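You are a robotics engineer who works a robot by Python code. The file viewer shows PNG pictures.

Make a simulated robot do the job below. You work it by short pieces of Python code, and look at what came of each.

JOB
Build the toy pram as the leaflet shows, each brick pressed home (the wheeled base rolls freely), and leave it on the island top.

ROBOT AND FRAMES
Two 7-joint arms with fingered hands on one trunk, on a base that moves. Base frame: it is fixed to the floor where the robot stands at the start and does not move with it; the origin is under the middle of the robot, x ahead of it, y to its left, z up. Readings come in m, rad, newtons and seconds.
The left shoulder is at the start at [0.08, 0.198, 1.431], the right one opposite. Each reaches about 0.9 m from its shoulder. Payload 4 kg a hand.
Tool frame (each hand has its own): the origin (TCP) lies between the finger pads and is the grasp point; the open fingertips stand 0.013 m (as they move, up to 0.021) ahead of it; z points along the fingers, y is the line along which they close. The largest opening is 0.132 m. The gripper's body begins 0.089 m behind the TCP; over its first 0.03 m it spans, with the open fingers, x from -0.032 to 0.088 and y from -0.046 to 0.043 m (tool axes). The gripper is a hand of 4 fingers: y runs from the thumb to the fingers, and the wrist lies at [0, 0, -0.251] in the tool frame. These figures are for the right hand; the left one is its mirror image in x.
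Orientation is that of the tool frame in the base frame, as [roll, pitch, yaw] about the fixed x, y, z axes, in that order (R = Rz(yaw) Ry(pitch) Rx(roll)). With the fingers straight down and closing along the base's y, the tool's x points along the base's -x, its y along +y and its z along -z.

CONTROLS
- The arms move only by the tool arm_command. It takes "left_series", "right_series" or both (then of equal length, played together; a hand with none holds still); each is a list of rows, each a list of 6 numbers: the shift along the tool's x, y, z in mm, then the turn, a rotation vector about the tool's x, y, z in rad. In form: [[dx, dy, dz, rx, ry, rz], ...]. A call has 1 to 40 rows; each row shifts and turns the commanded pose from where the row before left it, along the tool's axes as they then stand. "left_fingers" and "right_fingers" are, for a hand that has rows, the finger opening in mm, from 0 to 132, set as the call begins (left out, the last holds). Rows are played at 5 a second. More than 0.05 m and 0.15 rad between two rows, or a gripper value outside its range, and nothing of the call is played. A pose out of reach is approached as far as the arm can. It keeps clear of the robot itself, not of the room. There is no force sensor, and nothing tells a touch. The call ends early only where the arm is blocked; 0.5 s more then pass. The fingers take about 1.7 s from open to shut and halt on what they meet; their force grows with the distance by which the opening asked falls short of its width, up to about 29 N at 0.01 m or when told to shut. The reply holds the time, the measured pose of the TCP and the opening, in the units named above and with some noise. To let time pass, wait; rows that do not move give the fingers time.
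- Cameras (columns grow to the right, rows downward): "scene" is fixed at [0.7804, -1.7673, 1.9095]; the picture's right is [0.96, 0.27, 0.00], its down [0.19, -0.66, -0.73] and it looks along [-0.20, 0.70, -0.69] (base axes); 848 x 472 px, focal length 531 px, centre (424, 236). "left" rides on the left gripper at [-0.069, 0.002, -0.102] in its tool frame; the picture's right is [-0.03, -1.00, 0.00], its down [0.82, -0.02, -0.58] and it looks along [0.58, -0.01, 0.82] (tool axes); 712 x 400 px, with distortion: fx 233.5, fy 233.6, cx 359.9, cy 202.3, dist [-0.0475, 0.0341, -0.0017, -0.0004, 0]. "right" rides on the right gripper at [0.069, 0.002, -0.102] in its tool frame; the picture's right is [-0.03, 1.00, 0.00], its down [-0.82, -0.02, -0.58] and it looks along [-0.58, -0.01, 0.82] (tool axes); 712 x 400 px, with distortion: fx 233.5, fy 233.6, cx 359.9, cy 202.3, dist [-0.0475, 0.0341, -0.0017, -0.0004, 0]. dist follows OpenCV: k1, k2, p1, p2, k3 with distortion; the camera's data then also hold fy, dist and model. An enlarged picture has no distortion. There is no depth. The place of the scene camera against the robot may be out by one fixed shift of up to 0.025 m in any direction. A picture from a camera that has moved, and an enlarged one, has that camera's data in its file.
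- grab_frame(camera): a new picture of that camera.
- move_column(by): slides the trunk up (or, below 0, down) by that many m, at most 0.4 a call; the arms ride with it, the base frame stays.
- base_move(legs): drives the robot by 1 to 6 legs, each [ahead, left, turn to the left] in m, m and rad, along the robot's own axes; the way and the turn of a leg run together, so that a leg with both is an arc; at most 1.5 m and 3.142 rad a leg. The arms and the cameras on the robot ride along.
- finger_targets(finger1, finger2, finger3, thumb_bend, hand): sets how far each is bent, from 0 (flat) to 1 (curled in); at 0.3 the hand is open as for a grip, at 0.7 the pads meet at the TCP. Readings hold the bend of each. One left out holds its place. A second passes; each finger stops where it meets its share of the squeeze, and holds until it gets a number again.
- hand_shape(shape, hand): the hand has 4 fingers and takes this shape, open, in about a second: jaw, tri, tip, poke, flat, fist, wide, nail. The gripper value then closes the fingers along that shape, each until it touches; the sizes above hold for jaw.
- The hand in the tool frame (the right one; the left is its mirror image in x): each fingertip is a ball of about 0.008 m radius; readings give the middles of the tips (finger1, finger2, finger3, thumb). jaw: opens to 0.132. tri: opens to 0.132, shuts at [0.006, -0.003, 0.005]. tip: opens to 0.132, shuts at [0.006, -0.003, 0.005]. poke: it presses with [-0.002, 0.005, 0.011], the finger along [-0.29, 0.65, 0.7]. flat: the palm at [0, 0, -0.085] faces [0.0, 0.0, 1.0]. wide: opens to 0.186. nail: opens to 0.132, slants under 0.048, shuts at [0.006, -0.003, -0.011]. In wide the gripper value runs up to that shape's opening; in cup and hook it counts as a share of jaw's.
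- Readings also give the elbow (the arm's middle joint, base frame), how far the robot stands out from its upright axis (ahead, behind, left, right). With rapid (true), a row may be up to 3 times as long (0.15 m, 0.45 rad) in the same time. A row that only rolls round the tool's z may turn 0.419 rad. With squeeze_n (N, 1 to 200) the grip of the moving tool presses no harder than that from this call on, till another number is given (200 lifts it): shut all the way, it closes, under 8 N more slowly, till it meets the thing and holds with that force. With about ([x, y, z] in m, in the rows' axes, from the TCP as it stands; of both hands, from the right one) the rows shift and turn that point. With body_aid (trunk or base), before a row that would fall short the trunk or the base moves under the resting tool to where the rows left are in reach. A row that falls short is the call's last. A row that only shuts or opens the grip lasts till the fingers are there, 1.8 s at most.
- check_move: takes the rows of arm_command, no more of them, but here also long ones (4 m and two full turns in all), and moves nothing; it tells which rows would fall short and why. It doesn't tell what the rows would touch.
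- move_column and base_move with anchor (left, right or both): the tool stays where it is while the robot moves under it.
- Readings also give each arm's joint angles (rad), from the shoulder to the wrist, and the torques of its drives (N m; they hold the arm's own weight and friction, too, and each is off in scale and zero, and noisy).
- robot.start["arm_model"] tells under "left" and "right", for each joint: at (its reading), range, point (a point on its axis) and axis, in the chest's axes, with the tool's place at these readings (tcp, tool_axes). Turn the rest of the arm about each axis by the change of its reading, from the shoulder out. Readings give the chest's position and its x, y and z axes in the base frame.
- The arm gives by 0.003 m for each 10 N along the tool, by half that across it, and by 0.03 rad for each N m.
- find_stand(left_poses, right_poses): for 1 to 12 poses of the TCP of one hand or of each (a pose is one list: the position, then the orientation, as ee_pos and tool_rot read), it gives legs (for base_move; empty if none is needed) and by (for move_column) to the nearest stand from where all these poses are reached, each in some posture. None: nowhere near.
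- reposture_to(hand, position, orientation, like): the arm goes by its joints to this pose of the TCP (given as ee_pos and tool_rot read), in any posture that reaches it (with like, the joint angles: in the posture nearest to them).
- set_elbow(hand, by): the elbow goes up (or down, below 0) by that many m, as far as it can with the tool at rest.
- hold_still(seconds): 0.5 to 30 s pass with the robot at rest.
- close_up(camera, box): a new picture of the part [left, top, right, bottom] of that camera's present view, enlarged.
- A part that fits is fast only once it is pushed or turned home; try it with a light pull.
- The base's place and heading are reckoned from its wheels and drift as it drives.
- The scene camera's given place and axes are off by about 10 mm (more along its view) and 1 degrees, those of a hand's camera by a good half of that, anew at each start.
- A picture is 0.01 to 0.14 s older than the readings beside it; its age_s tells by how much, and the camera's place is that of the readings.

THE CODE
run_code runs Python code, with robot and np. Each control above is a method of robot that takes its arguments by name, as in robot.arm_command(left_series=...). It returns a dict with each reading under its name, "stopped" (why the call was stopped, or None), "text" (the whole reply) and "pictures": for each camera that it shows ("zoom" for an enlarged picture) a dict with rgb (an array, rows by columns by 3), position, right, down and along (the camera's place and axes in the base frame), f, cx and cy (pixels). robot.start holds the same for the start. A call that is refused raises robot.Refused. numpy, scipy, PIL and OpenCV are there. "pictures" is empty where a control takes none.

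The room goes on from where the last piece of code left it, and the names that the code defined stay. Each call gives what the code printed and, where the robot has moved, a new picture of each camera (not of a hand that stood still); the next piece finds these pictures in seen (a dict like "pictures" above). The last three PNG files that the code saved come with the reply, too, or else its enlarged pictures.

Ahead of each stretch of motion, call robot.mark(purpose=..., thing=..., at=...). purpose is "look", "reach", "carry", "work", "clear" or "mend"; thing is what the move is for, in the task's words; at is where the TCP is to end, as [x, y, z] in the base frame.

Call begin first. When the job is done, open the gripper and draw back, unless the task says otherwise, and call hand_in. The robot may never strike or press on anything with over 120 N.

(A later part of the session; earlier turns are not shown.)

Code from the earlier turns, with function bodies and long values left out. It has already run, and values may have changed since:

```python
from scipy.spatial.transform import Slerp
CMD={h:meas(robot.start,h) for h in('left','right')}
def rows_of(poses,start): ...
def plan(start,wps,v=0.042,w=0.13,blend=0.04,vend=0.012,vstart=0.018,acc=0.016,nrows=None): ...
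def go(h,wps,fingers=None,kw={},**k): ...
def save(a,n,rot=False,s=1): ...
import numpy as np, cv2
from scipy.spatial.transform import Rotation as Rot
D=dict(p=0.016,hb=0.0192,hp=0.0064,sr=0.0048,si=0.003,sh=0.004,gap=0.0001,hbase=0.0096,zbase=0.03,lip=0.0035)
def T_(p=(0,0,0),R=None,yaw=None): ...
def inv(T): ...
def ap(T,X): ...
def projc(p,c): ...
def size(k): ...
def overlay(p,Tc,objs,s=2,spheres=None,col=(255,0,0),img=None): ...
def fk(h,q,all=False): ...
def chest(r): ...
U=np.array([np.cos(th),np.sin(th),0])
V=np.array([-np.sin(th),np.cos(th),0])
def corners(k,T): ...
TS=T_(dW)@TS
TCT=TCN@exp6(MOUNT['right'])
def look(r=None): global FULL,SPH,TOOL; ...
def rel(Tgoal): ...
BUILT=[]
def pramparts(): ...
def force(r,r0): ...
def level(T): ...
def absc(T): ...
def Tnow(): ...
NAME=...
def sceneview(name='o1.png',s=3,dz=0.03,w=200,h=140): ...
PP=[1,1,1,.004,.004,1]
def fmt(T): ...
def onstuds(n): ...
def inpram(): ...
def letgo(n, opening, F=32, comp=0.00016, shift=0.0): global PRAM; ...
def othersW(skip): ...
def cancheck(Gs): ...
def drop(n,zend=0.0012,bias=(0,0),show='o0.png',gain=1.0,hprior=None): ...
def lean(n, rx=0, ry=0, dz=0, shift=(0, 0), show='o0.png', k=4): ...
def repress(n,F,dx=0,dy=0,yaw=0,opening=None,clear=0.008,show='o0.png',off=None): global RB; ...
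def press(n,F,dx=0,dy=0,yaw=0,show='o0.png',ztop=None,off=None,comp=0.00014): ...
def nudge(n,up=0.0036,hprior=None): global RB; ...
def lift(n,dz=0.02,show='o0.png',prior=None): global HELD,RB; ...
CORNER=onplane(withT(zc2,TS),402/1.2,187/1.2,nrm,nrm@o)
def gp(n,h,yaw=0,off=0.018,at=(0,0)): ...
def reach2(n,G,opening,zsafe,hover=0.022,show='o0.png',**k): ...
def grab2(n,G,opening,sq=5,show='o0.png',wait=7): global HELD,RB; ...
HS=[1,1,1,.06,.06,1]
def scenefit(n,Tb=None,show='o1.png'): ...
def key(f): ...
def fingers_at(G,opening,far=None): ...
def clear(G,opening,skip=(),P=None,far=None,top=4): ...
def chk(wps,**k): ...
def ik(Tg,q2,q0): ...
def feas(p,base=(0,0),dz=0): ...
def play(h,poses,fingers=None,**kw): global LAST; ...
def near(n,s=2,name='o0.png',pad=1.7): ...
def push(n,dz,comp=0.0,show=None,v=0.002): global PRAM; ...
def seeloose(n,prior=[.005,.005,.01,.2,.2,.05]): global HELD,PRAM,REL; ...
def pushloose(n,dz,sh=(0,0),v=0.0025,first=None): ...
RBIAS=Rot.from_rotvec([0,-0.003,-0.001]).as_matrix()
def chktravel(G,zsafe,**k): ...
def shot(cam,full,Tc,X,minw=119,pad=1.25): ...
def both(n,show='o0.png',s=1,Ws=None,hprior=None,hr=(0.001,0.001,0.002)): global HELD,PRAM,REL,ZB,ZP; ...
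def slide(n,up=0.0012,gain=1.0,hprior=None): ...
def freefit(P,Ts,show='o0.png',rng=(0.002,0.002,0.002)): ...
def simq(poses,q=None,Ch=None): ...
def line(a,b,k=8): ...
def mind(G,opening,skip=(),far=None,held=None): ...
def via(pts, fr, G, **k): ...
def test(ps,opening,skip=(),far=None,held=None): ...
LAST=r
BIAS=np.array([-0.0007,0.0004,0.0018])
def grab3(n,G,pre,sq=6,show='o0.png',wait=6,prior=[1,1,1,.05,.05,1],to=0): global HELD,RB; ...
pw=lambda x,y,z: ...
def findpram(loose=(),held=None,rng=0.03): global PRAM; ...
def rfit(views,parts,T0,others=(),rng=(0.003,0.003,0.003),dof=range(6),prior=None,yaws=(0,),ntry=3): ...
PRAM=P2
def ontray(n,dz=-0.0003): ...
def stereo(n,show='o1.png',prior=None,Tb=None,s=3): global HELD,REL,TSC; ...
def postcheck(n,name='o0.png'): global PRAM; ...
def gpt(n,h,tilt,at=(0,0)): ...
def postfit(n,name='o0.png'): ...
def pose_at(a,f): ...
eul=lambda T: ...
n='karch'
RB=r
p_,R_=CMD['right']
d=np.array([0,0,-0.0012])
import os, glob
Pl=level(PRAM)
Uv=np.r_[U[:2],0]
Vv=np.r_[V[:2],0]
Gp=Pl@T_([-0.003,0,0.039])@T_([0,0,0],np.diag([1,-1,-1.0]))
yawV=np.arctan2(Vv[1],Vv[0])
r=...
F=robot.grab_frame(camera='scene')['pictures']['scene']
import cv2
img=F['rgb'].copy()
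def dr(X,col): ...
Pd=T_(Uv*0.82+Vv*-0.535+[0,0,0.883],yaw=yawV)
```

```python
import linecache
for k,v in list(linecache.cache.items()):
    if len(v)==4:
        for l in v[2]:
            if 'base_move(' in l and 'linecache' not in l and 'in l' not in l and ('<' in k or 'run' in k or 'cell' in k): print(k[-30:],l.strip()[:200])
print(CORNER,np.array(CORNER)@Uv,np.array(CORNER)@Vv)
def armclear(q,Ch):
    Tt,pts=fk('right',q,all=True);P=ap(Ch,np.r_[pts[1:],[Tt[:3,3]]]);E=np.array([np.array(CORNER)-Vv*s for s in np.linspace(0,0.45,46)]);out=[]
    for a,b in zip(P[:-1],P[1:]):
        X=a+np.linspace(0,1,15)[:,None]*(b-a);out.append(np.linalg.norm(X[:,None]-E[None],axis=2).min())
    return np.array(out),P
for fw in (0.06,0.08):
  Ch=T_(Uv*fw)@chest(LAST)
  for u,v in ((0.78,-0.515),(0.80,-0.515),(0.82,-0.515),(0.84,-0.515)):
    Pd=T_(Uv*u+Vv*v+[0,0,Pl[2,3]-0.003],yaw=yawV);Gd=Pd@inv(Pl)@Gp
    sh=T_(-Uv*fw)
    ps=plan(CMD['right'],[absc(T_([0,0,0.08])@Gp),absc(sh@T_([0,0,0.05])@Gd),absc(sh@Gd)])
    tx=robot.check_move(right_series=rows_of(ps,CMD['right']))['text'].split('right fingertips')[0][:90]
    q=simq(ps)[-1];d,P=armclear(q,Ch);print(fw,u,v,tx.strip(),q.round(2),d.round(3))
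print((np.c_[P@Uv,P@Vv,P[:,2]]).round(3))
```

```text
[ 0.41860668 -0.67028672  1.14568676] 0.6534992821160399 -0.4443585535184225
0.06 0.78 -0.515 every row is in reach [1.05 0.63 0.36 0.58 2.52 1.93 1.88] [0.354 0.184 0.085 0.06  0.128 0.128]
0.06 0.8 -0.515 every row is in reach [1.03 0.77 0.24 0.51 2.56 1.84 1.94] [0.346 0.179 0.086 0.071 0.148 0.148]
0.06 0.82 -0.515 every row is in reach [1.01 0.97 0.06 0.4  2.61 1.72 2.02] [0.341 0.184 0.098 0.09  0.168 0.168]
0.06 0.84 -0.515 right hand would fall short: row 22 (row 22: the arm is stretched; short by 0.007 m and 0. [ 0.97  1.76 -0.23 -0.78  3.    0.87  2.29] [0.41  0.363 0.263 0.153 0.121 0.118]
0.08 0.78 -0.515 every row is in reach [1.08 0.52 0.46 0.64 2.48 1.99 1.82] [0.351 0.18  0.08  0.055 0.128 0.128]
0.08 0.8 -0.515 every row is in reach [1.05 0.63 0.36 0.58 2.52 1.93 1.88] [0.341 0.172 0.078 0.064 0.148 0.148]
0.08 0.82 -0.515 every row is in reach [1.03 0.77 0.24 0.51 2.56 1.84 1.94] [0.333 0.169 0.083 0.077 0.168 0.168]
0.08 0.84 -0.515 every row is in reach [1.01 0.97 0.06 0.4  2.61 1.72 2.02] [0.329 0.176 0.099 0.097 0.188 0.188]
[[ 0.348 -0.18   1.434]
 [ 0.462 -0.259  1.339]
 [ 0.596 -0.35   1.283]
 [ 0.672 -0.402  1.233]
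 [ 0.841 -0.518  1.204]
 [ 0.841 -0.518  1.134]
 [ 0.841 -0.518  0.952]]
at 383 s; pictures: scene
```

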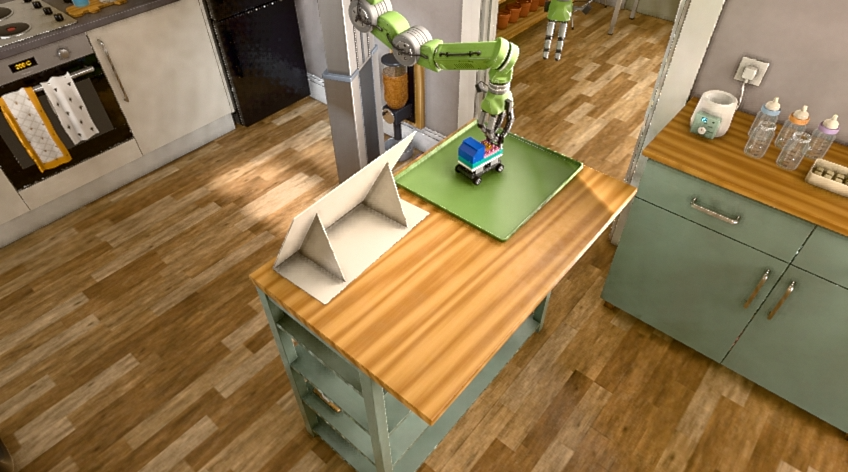

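```python
def gpram(P,tilt,x=-0.003,z=0.0345):return P@T_([x,0,z],Rot.from_rotvec([0,tilt,0]).as_matrix())@T_([0,0,0.005])@T_([0,0,0],np.diag([1,-1,-1.0]))
Ch=chest(LAST)
for tilt in (0.35,0.45):
  Gp=gpram(Pl,tilt)
  for dy in (0,0.2):
   for u,v in ((0.79,-0.515),(0.81,-0.515),(0.83,-0.515)):
    Pd=T_(Uv*u+Vv*v+[0,0,Pl[2,3]-0.003],yaw=yawV+dy);Gd=Pd@inv(Pl)@Gp
    ps=plan(CMD['right'],[absc(T_([0,0,0.08])@Gp),absc(Gp),absc(T_([0,0,0.04])@Gp),absc(T_([0,0,0.04])@Gd),absc(Gd)],blend=0.01)
    tx=robot.check_move(right_series=rows_of(ps,CMD['right']))['text'].split('right fingertips')[0][:90]
    qs=simq(ps);d,P=armclear(qs[-1],Ch);print(tilt,dy,u,v,tx.strip(),qs[-1].round(2),d.round(3),'min q2 %.2f max q6 %.2f q7 %.2f'%(qs[:,1].min(),qs[:,5].max(),qs[:,6].max()))
```

```text
0.35 0 0.79 -0.515 every row is in reach [0.86 0.8  0.17 0.51 2.34 1.6  2.27] [0.389 0.223 0.13  0.09  0.138 0.14 ] min q2 -0.20 max q6 2.65 q7 2.40
0.35 0 0.81 -0.515 every row is in reach [ 0.85  1.1  -0.11  0.33  2.39  1.42  2.41] [0.385 0.227 0.138 0.109 0.158 0.159] min q2 -0.20 max q6 2.64 q7 2.41
0.35 0 0.83 -0.515 right hand would fall short: row 24, 25 (row 24: the arm is stretched; short by 0.003 m an [ 0.83  1.55 -0.67  0.28  2.45  1.22  2.55] [0.416 0.262 0.171 0.129 0.15  0.151] min q2 -0.20 max q6 2.63 q7 2.55
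0.35 0.2 0.79 -0.515 every row is in reach [0.88 0.67 0.28 0.59 2.39 1.59 2.05] [0.397 0.229 0.133 0.08  0.124 0.128] min q2 -0.20 max q6 2.65 q7 2.40
0.35 0.2 0.81 -0.515 every row is in reach [0.86 0.83 0.15 0.48 2.41 1.5  2.12] [0.387 0.222 0.129 0.091 0.144 0.147] min q2 -0.20 max q6 2.64 q7 2.39
0.35 0.2 0.83 -0.515 every row is in reach [ 0.85  0.52  0.96 -0.09  2.44  1.41  2.19] [0.411 0.274 0.178 0.116 0.117 0.117] min q2 -0.20 max q6 2.63 q7 2.39
0.45 0 0.79 -0.515 every row is in reach [0.82 0.73 0.21 0.55 2.25 1.58 2.33] [0.393 0.23  0.14  0.099 0.139 0.141] min q2 -0.21 max q6 2.66 q7 2.43
0.45 0 0.81 -0.515 every row is in reach [0.81 0.95 0.03 0.41 2.28 1.46 2.44] [0.385 0.226 0.14  0.111 0.159 0.161] min q2 -0.21 max q6 2.65 q7 2.44
0.45 0 0.83 -0.515 right hand would fall short: row 26 (row 26: the arm is stretched; short by 0.01 m and 0.0 [0.8  0.84 0.1  0.54 2.27 1.57 2.36] [0.388 0.228 0.144 0.116 0.159 0.159] min q2 -0.21 max q6 2.65 q7 2.53
0.45 0.2 0.79 -0.515 every row is in reach [0.84 0.58 0.33 0.65 2.31 1.55 2.11] [0.405 0.24  0.146 0.088 0.121 0.126] min q2 -0.21 max q6 2.66 q7 2.43
0.45 0.2 0.81 -0.515 every row is in reach [0.83 0.72 0.22 0.55 2.33 1.48 2.18] [0.394 0.23  0.139 0.097 0.141 0.145] min q2 -0.21 max q6 2.65 q7 2.42
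0.45 0.2 0.83 -0.515 every row is in reach [0.81 0.94 0.04 0.41 2.35 1.37 2.28] [0.385 0.226 0.139 0.109 0.161 0.165] min q2 -0.21 max q6 2.65 q7 2.46
at 383 s; pictures: scene
```

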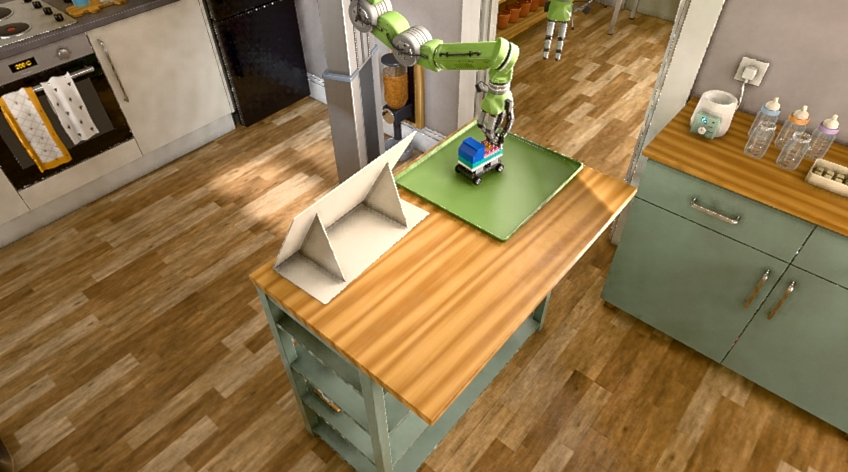

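```python
Pl=level(PRAM);Gp=gpram(Pl,0.42,z=0.0328);Gh=T_([0,0,0.030])@Gp
if 'karch' not in BUILT:BUILT.append('karch')
clear(Gp,92);clear(Gp,64,top=8)
p_,R_=CMD['right'];c0=(p_+[0,0,0.0034]+Pl[:3,0]*0.0002-Pl[:3,1]*0.0002,R_)
A=Tnow();sl=Slerp([0,1],Rot.from_matrix([A[:3,:3],Gh[:3,:3]]))
wps=[absc(T_(pw(54,0,Pl[2,3]+0.128),sl(0.04).as_matrix())),absc(T_(pw(0,0,Pl[2,3]+0.122),sl(0.97).as_matrix())),absc(Gh)]
ps=[c0]*2+plan(c0,wps,blend=[0.015,0.015],vstart=0.012,vend=0.012,w=0.14)
ops=[min(92,13+15.5*max(0,i+1-1.0)) for i in range(len(ps))]
print([mind(T_(p+BIAS,RBIAS@R),o) for (p,R),o in zip(ps,ops)])
print([mind(T_(p+BIAS,RBIAS@R),92) for (p,R) in ps])
print([mind(T_(ps[max(0,i-2)][0]+BIAS,RBIAS@ps[max(0,i-2)][1]),o) for i,o in enumerate(ops)])
print(robot.check_move(right_series=rows_of(ps,CMD['right']))['text'][:40],simq(ps).round(2)[[3,8,-3,-1]]);print((ap(inv(Pl),np.array([p for p,R in ps]))*1000).round(0).tolist())
```

```text
clearance [(5.6, 'karch'), (13.1, 'teal1'), (13.1, 'teal2'), (13.1, 'w44b')] | wrist u v z 0.708 -0.097 1.185
clearance [(-0.9, 'teal1'), (-0.9, 'teal2'), (-0.9, 'w44b'), (-0.1, 'grey1'), (0.4, 'b13a'), (0.4, 'b13b'), (1.0, 'pink'), (4.0, 'karch')] | wrist u v z 0.708 -0.097 1.185
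[(-3, 'karch'), (3, 'orange'), (12, 'karch'), (30, 'karch'), (27, 'tile'), (26, 'tile'), (27, 'tile'), (27, 'karch'), (21, 'karch'), (16, 'karch'), (15, 'karch'), (16, 'karch'), (18, 'karch'), (24, 'karch'), (30, 'tile'), (13, 'tile'), (13, 'barch')]
[(-2, 'tile'), (-2, 'tile'), (7, 'tile'), (22, 'tile'), (24, 'tile'), (26, 'tile'), (27, 'tile'), (27, 'karch'), (21, 'karch'), (16, 'karch'), (15, 'karch'), (16, 'karch'), (18, 'karch'), (24, 'karch'), (30, 'tile'), (13, 'tile'), (13, 'barch')]
[(-3, 'karch'), (3, 'orange'), (3, 'orange'), (3, 'orange'), (13, 'tile'), (23, 'tile'), (24, 'tile'), (26, 'tile'), (27, 'tile'), (27, 'karch'), (21, 'karch'), (16, 'karch'), (15, 'karch'), (16, 'karch'), (18, 'karch'), (24, 'karch'), (30, 'tile')]
every row is in reach
right fingertips a [[ 0.34 -0.19  1.26  0.86  2.17  2.48  0.94]
 [ 0.27 -0.21  1.17  1.    1.93  2.51  1.55]
 [ 0.22 -0.07  1.05  0.92  1.58  2.68  2.17]
 [ 0.23 -0.01  0.81  1.01  1.72  2.52  2.37]]
[[55.0, -0.0, 78.0], [55.0, -0.0, 78.0], [55.0, -0.0, 97.0], [50.0, -1.0, 122.0], [47.0, -1.0, 124.0], [43.0, -1.0, 125.0], [39.0, -1.0, 124.0], [34.0, -1.0, 124.0], [29.0, -1.0, 123.0], [24.0, -1.0, 123.0], [19.0, -1.0, 122.0], [15.0, -1.0, 122.0], [10.0, -1.0, 121.0], [7.0, -1.0, 119.0], [4.0, -1.0, 117.0], [-1.0, -1.0, 84.0], [-1.0, -1.0, 66.0]]
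at 383 s; pictures: scene
```

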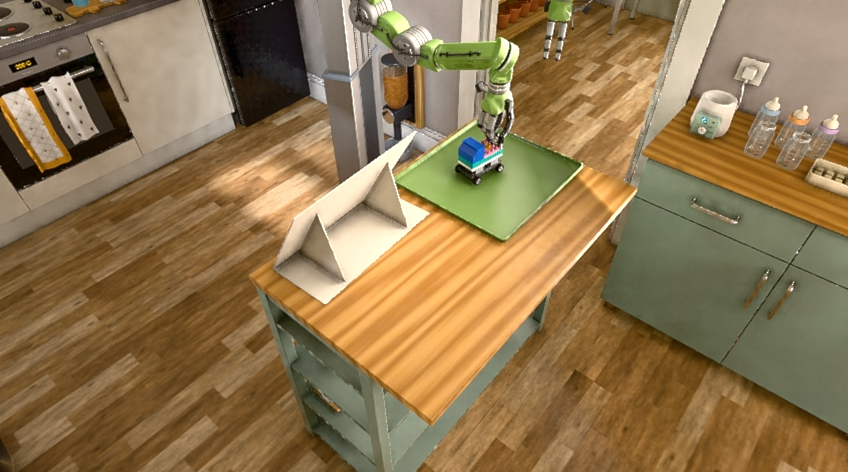

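```python
for tilt,x in ((0.42,-0.012),(0.40,-0.012),(0.38,-0.010),(0.38,-0.013)):
    Gp=gpram(Pl,tilt,x=x,z=0.0335);print(tilt,x,[mind(Gp,o,skip=[m for m in ['base']+BUILT if m!='karch']) for o in (92,64,60)],[mind(Gp,o,skip=[m for m in ['base']+BUILT if m not in('tile','barch','slope')]) for o in (92,64,60)])
    for dy,u,v in ((0.1,0.80,-0.51),(0.2,0.81,-0.512)):
        Pd=T_(Uv*u+Vv*v+[0,0,Pl[2,3]-0.003],yaw=yawV+dy);Gd=Pd@inv(Pl)@Gp
        ps=plan(CMD['right'],[absc(T_([0,0,0.08])@Gp),absc(Gp),absc(T_([0,0,0.04])@Gp),absc(T_([0,0,0.04])@Gd),absc(T_([0,0,-0.003])@Gd)],blend=0.01)
        tx=robot.check_move(right_series=rows_of(ps,CMD['right']))['text'].split('right fingertips')[0][:90]
        qs=simq(ps);d,P=armclear(qs[-1],Ch);print('   ',dy,u,v,tx.strip(),qs[-1].round(2),d.round(3))
```

```text
0.42 -0.012 [(9, 'karch'), (7, 'karch'), (7, 'karch')] [(18, 'barch'), (8, 'barch'), (7, 'barch')]
    0.1 0.8 -0.51 every row is in reach [0.84 0.78 0.17 0.51 2.32 1.51 2.26] [0.39  0.225 0.134 0.093 0.14  0.145]
    0.2 0.81 -0.512 every row is in reach [0.84 0.8  0.16 0.49 2.37 1.44 2.18] [0.389 0.224 0.132 0.092 0.142 0.148]
0.4 -0.012 [(10, 'karch'), (9, 'karch'), (9, 'karch')] [(18, 'barch'), (8, 'barch'), (7, 'barch')]
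    0.1 0.8 -0.51 every row is in reach [0.85 0.8  0.16 0.5  2.34 1.51 2.24] [0.389 0.224 0.132 0.092 0.141 0.145]
    0.2 0.81 -0.512 every row is in reach [0.85 0.83 0.14 0.48 2.38 1.45 2.17] [0.387 0.223 0.13  0.091 0.143 0.149]
0.38 -0.01 [(10, 'karch'), (9, 'karch'), (9, 'karch')] [(18, 'barch'), (8, 'barch'), (7, 'barch')]
    0.1 0.8 -0.51 every row is in reach [0.85 0.81 0.16 0.5  2.36 1.52 2.23] [0.388 0.223 0.131 0.091 0.141 0.145]
    0.2 0.81 -0.512 every row is in reach [0.85 0.84 0.13 0.47 2.4  1.46 2.16] [0.387 0.222 0.129 0.091 0.143 0.149]
0.38 -0.013 [(12, 'karch'), (11, 'karch'), (11, 'karch')] [(17, 'tile'), (8, 'barch'), (7, 'barch')]
    0.1 0.8 -0.51 every row is in reach [0.86 0.83 0.14 0.48 2.36 1.51 2.23] [0.387 0.222 0.129 0.09  0.141 0.145]
    0.2 0.81 -0.512 every row is in reach [0.86 0.86 0.11 0.46 2.4  1.44 2.16] [0.386 0.221 0.128 0.09  0.144 0.149]
at 383 s; pictures: scene
```

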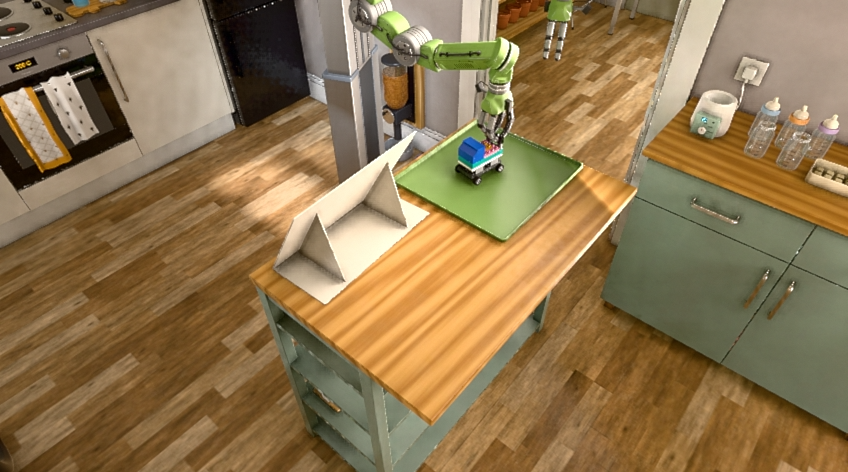

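```python
Gp=gpram(Pl,0.40,x=-0.012,z=0.0335);Gh=T_([0,0,0.032])@Gp
sl=Slerp([0,1],Rot.from_matrix([A[:3,:3],Gh[:3,:3]]))
wps=[absc(T_(pw(54,0,Pl[2,3]+0.128),sl(0.04).as_matrix())),absc(T_(pw(-8,0,Pl[2,3]+0.122),sl(0.97).as_matrix())),absc(Gh)]
c1=(c0[0]+[0,0,0.005],c0[1])
ps=[c0,(c0[0]+[0,0,0.001],c0[1]),c1]+plan(c1,wps,blend=[0.015,0.015],vstart=0.012,vend=0.012,w=0.14)
print([mind(T_(p+BIAS,RBIAS@R),92) for (p,R) in ps]);tx=robot.check_move(right_series=rows_of(ps,CMD['right']))['text'];print(tx[:30])
assert 'every row is in reach' in tx and min(mind(T_(p+BIAS,RBIAS@R),92)[0] for p,R in ps[3:])>=7
robot.mark(purpose='clear',thing=NAME['karch'],at=(TOOL[:3,3]+[0,0,0.04]).tolist())
r=play('right',[((p_+c0[0])/2,R_),c0]);print('force',force(r,RB))
r=play('right',ps[:2],fingers=27,squeeze_n=12);print((np.array(r['right_fingertips'])*1000).round(1).tolist())
look();findpram(rng=0.01);print(fmt(inv(Pl)@PRAM))
```

```text
[(-2, 'tile'), (-2, 'tile'), (1, 'tile'), (9, 'tile'), (23, 'tile'), (24, 'tile'), (26, 'tile'), (27, 'karch'), (25, 'karch'), (19, 'karch'), (15, 'karch'), (15, 'karch'), (16, 'karch'), (21, 'karch'), (28, 'karch'), (29, 'tile'), (13, 'tile'), (13, 'barch')]
every row is in reach
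right fi
right t 383.6 pos [ 0.5826 -0.4125  1.0019] err mm [-0.4  0.6  5.6] rot err [-0.0034 -0.0015 -0.0016] open 0.0129 stop None
force 2.8
right t 385.4 pos [ 0.5835 -0.4115  1.0007] err mm [0.5 1.6 3.4] rot err [-0.0026  0.0016 -0.0005] open 0.0276 stop None
[[18.3, 21.0, 5.2], [-18.2, 21.5, 5.2], [-18.1, -21.0, 5.0], [18.5, -21.1, 4.8]]
roll search: dx 2 dy 0 mm, score 0.425; next best 0.232 at 9
2.00 0.00 0.00 | 0 0 0
at 385 s; pictures: scene, right, 1441_zoom.png
```

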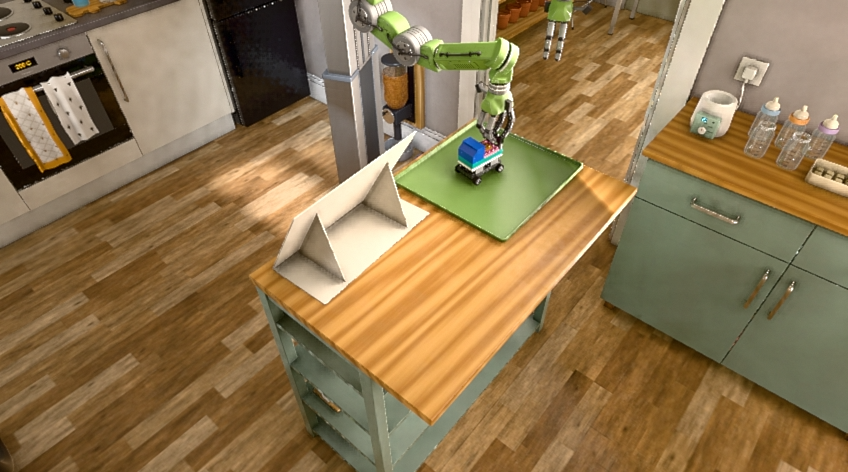

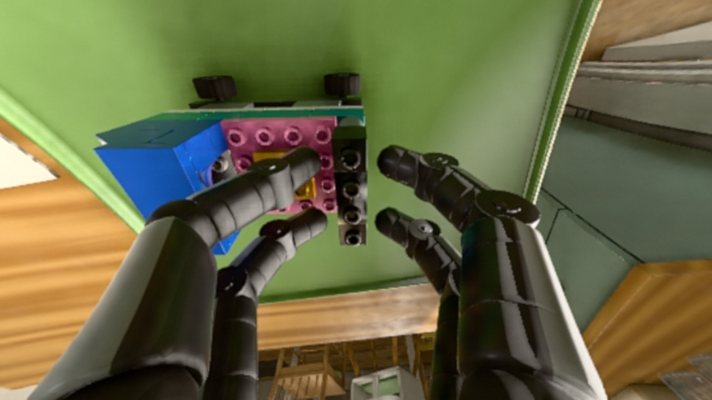

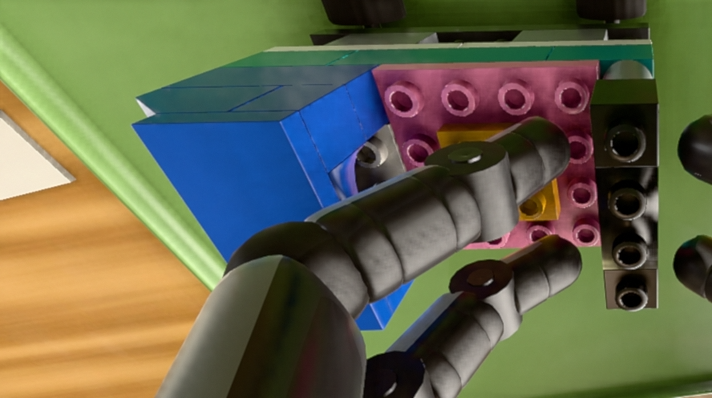

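```python
ps=plan(CMD['right'],wps,blend=[0.015,0.015],vstart=0.016,vend=0.012,w=0.14)
ds=[mind(T_(p+BIAS,RBIAS@R),92) for (p,R) in ps];print(ds);tx=robot.check_move(right_series=rows_of(ps,CMD['right']))['text']
assert 'every row is in reach' in tx and min(d for d,m in ds)>=7
robot.mark(purpose='reach',thing='finished toy pram',at=Gp[:3,3].tolist())
r=play('right',ps,fingers=92);print((np.array(r['right_fingertips'])*1000).round(1).tolist());RB=r
look();findpram(rng=0.01)
def pramfit(name='o0.png',prior=PP,P0=None):
    global PRAM
    Tc=TOOL@TCT;parts=pramparts();P0=level(PRAM) if P0 is None else P0
    Z=shot('right',FULL,Tc,np.concatenate([corners(kk,P0@T) for kk,T in parts[5:]]),pad=1.05)
    PRAM,ip=rfit([(Z,Tc)],parts,P0,rng=(0.003,0.003,0.003),prior=prior);print('pram shift',fmt(inv(P0)@PRAM),ip)
    save(overlay(Z,Tc,[(kk,PRAM@T) for kk,T in parts],spheres=SPH,s=2),name);return Z
Z=pramfit();sceneview(s=3)
```

```text
[(7, 'tile'), (22, 'tile'), (24, 'tile'), (26, 'tile'), (26, 'tile'), (24, 'karch'), (18, 'karch'), (15, 'karch'), (15, 'karch'), (17, 'karch'), (22, 'karch'), (29, 'tile'), (28, 'tile'), (13, 'tile'), (13, 'barch')]
right t 388.8 pos [ 0.5471 -0.4667  0.9901] err mm [-0.4  0.8  3.6] rot err [-0.0077  0.0071  0.002 ] open 0.0884 stop None
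[[18.6, 53.6, 4.6], [-18.0, 53.9, 4.9], [-18.4, -54.1, 5.3], [17.6, -54.0, 4.6]]
roll search: dx -2 dy 0 mm, score 0.330; next best 0.137 at 4
pram shift 0.31 0.24 -0.17 | -0 -1 -2 {'n': 1637, 'inl': 0.77, 'mad': 0.157}
at 389 s; pictures: scene, right, o0.png, o1.png
```

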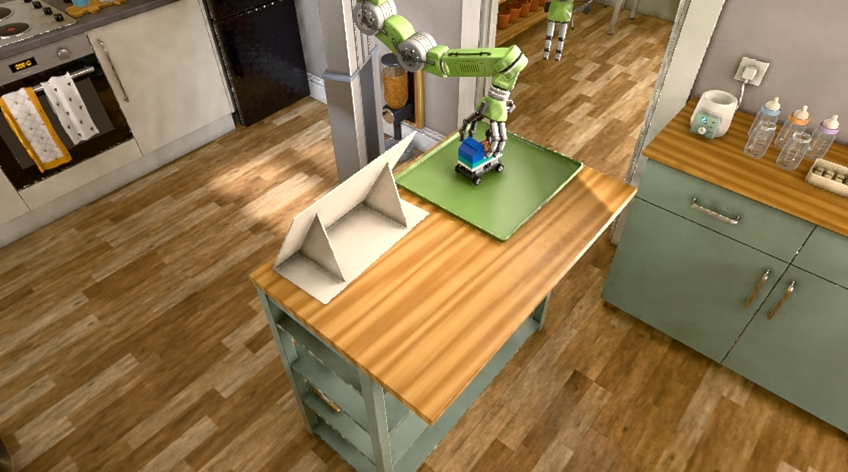

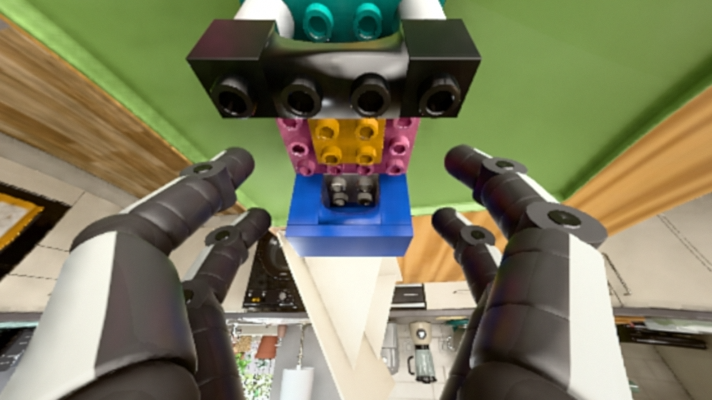

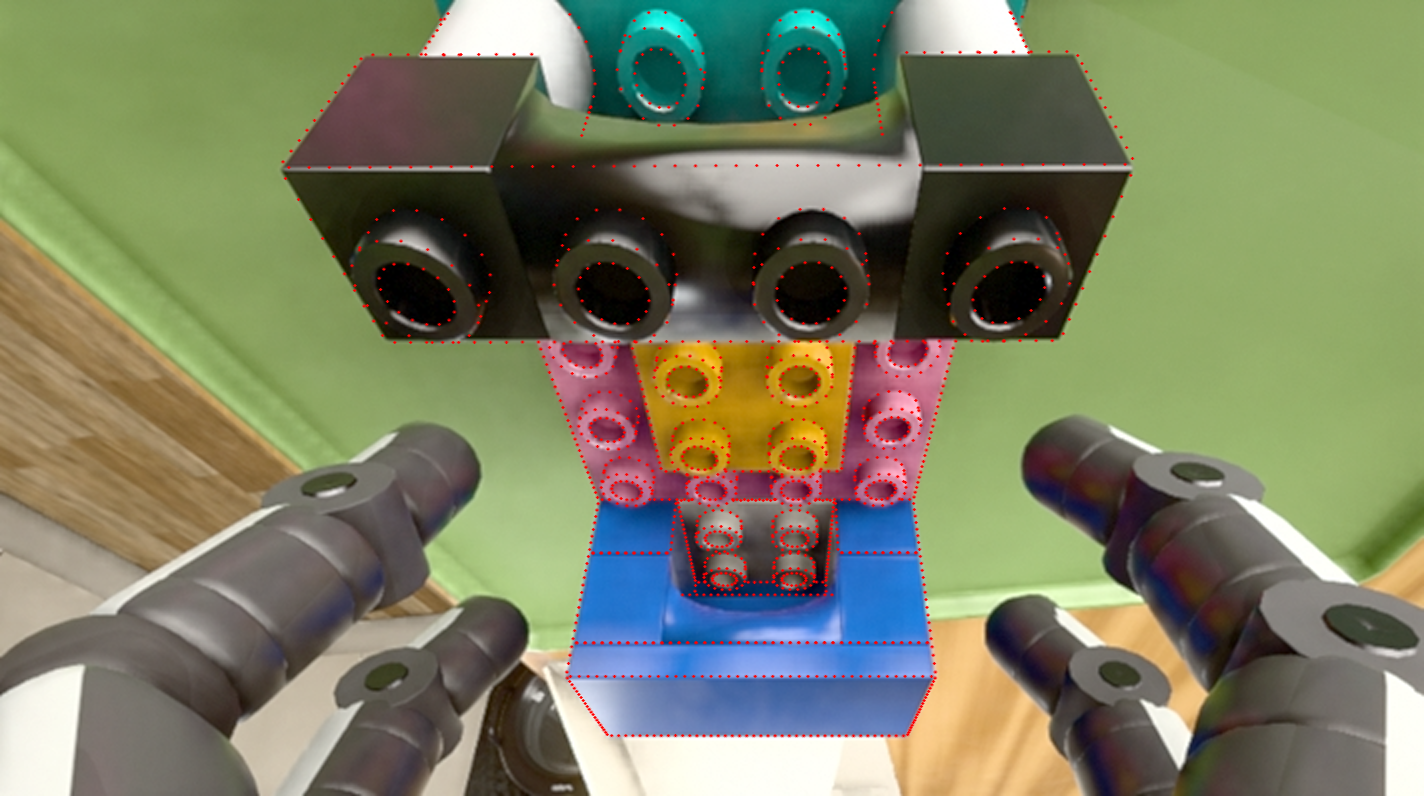

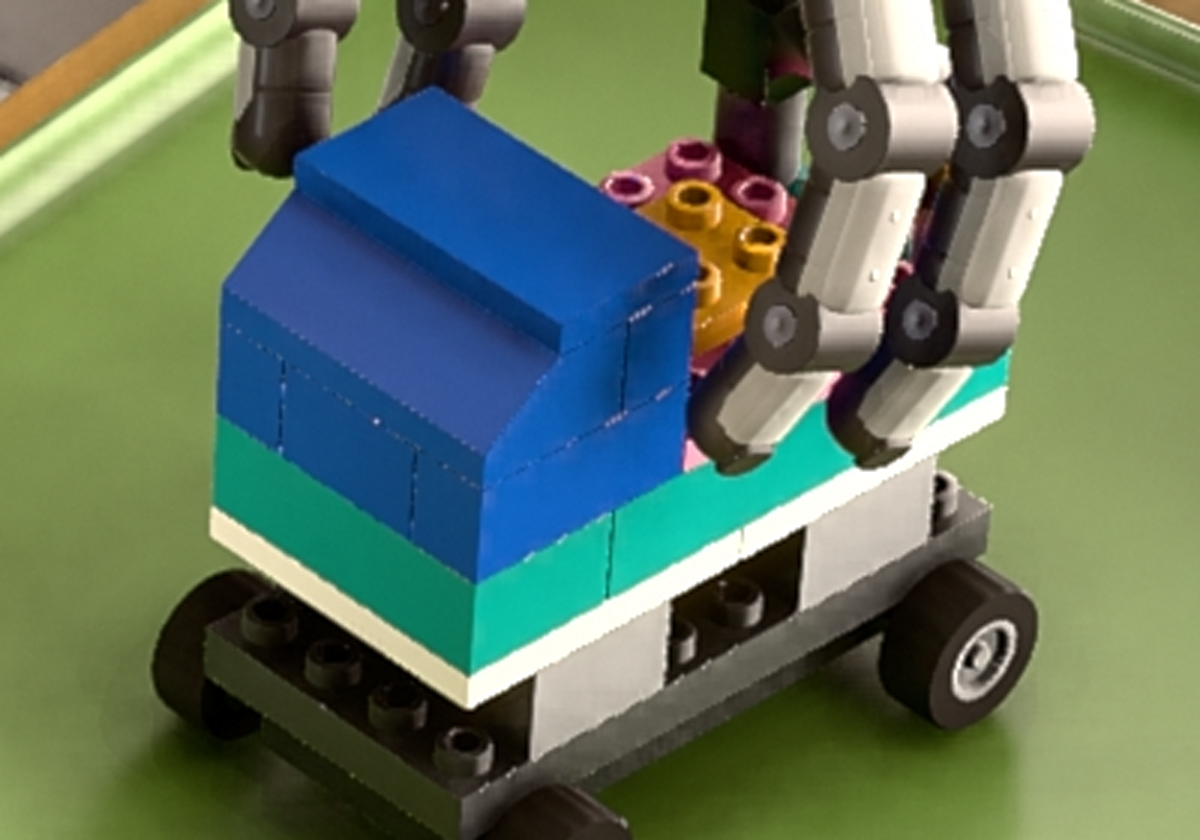

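```python
Pl=level(PRAM);Gp=gpram(Pl,0.40,x=-0.012,z=0.0335);print((inv(TOOL)@Gp)[:3,3]*1000)
robot.mark(purpose='reach',thing='finished toy pram',at=Gp[:3,3].tolist())
r=go('right',[rel(Gp)],v=0.016,vend=0.004,vstart=0.010,acc=0.005,fingers=76);RB=r
r=play('right',[CMD['right']]*3,fingers=55,squeeze_n=13);print('force',force(r,RB),(np.array(r['right_fingertips'])*1000).round(1).tolist())
look();Z=pramfit(prior=[1,1,1,.03,.03,1]);HPRAM=inv(TOOL)@PRAM;print('tips on the pram',(ap(inv(HPRAM),np.array(r['right_fingertips']))*1000).round(1).tolist());sceneview(s=3)
```

```text
[13.61175441  0.12674143 30.42781187]
right t 390.0 pos [ 0.548  -0.4668  0.9555] err mm [0.1 0.2 2.3] rot err [-0.0025  0.0025 -0.001 ] open 0.0738 stop None
right t 391.7 pos [ 0.548  -0.4668  0.9554] err mm [0.1 0.2 2.2] rot err [-0.0025  0.0025 -0.001 ] open 0.0585 stop None
force -0.0 [[18.7, 37.4, 4.8], [-18.3, 37.0, 5.8], [-17.7, -36.3, 4.6], [17.7, -37.1, 5.2]]
pram shift 0.21 -0.62 -0.19 | -1 -1 -1 {'n': 1287, 'inl': 0.75, 'mad': 0.129}
tips on the pram [[5.5, -37.8, 26.2], [-29.0, -37.3, 39.5], [-27.8, 36.0, 40.3], [4.6, 36.7, 26.1]]
at 392 s; pictures: scene, right, o0.png, o1.png
```

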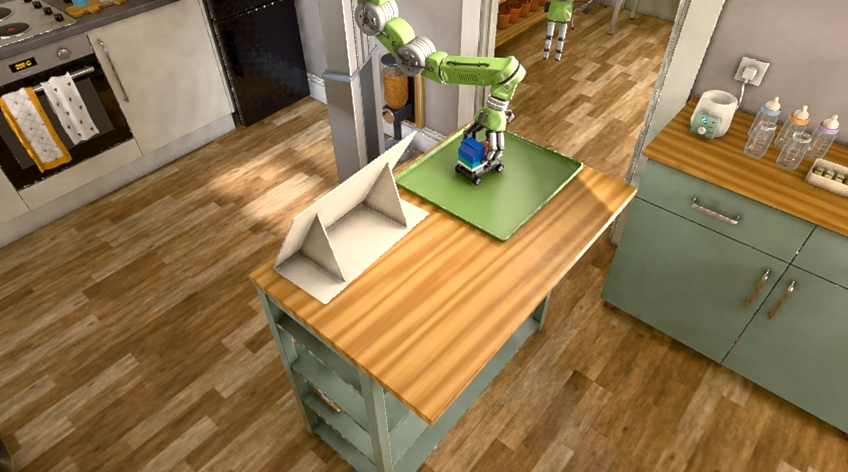

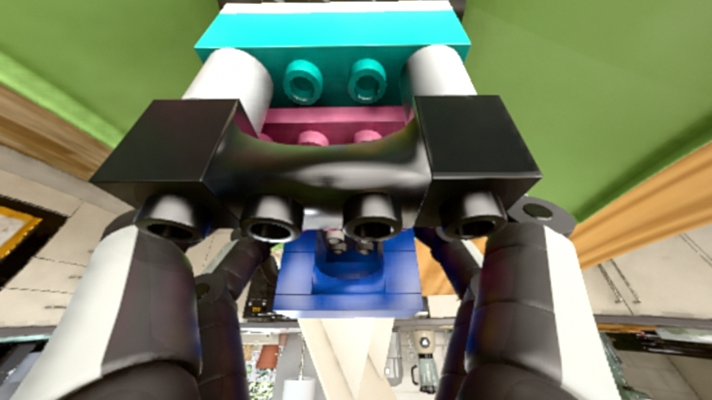

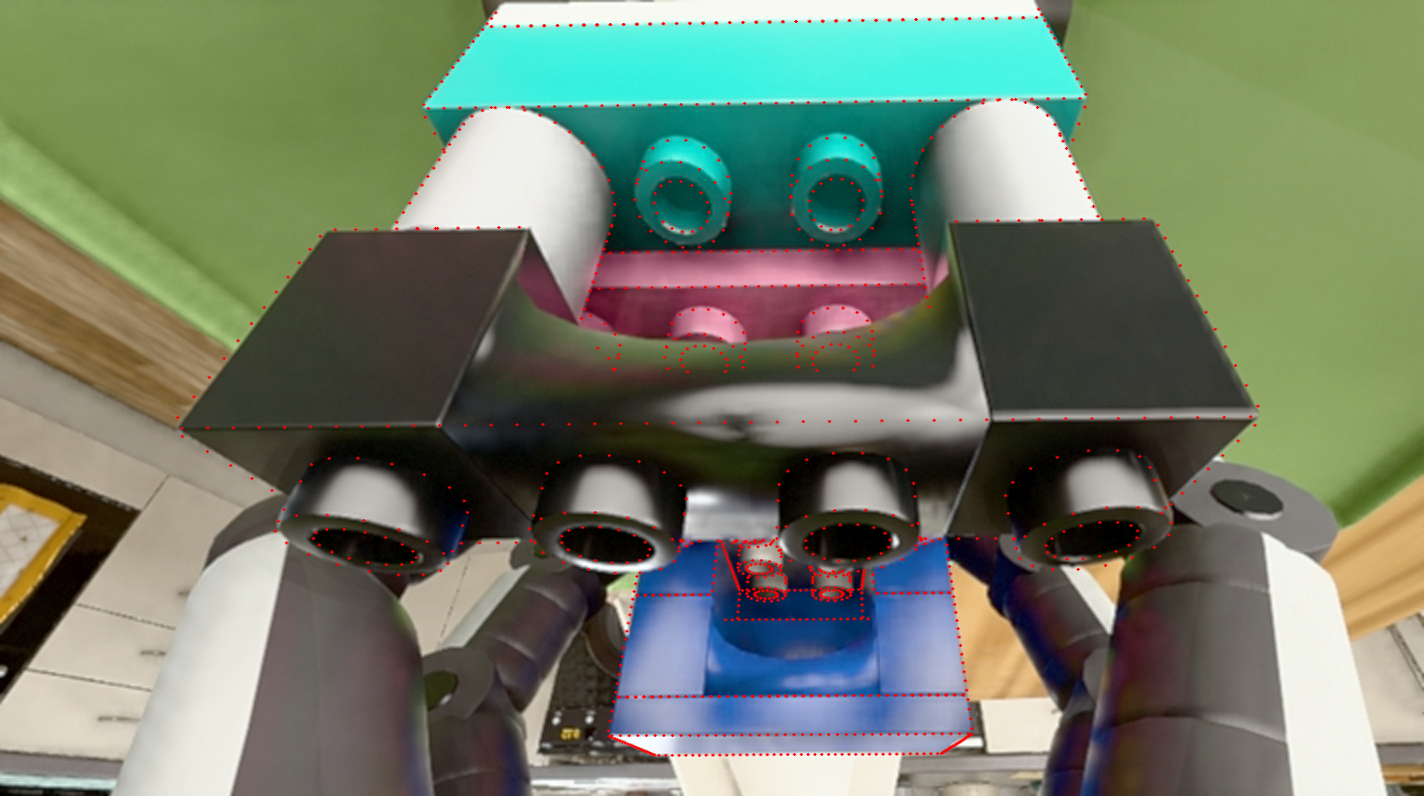

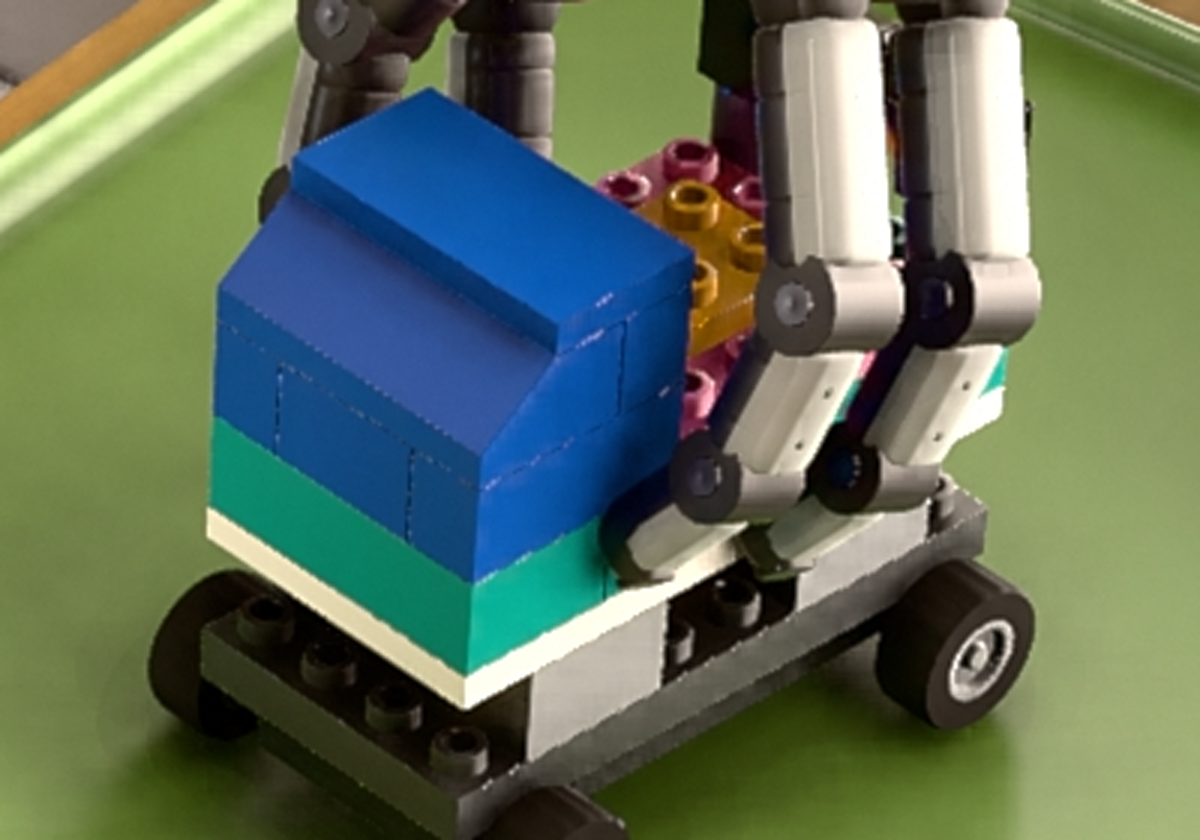

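```python
Pl=level(PRAM);P_tray=Pl.copy();Pd=T_(Uv*0.805+Vv*-0.507+[0,0,Pl[2,3]-0.003],yaw=yawV+0.05);Gd=Pd@inv(HPRAM)
robot.mark(purpose='carry',thing='finished toy pram',at=Gd[:3,3].tolist())
r=go('right',[(CMD['right'][0]+[0,0,0.014],CMD['right'][1])],v=0.007,vstart=0.003,vend=0.006);print('force',force(r,RB),(np.array(r['right_fingertips'])*1000).round(1).tolist())
look();PRAM=TOOL@HPRAM;Z=pramfit(prior=[1,1,1,.05,.05,1],P0=PRAM);HPRAM=inv(TOOL)@PRAM;print(fmt(inv(P_tray)@PRAM));sceneview(s=3,dz=0.015,h=170)
```

```text
right t 392.8 pos [ 0.5478 -0.4658  0.9695] err mm [-0.1  1.2  2.3] rot err [-0.0025  0.0025 -0.001 ] open 0.0585 stop None
force -2.0 [[18.7, 37.4, 4.8], [-18.3, 37.0, 5.8], [-17.7, -36.3, 4.6], [17.7, -37.1, 5.2]]
pram shift -0.26 0.07 -0.37 | 2 7 -1 {'n': 1335, 'inl': 0.76, 'mad': 0.133}
0.23 0.63 14.06 | 0 6 -0
at 393 s; pictures: scene, right, o0.png, o1.png
```

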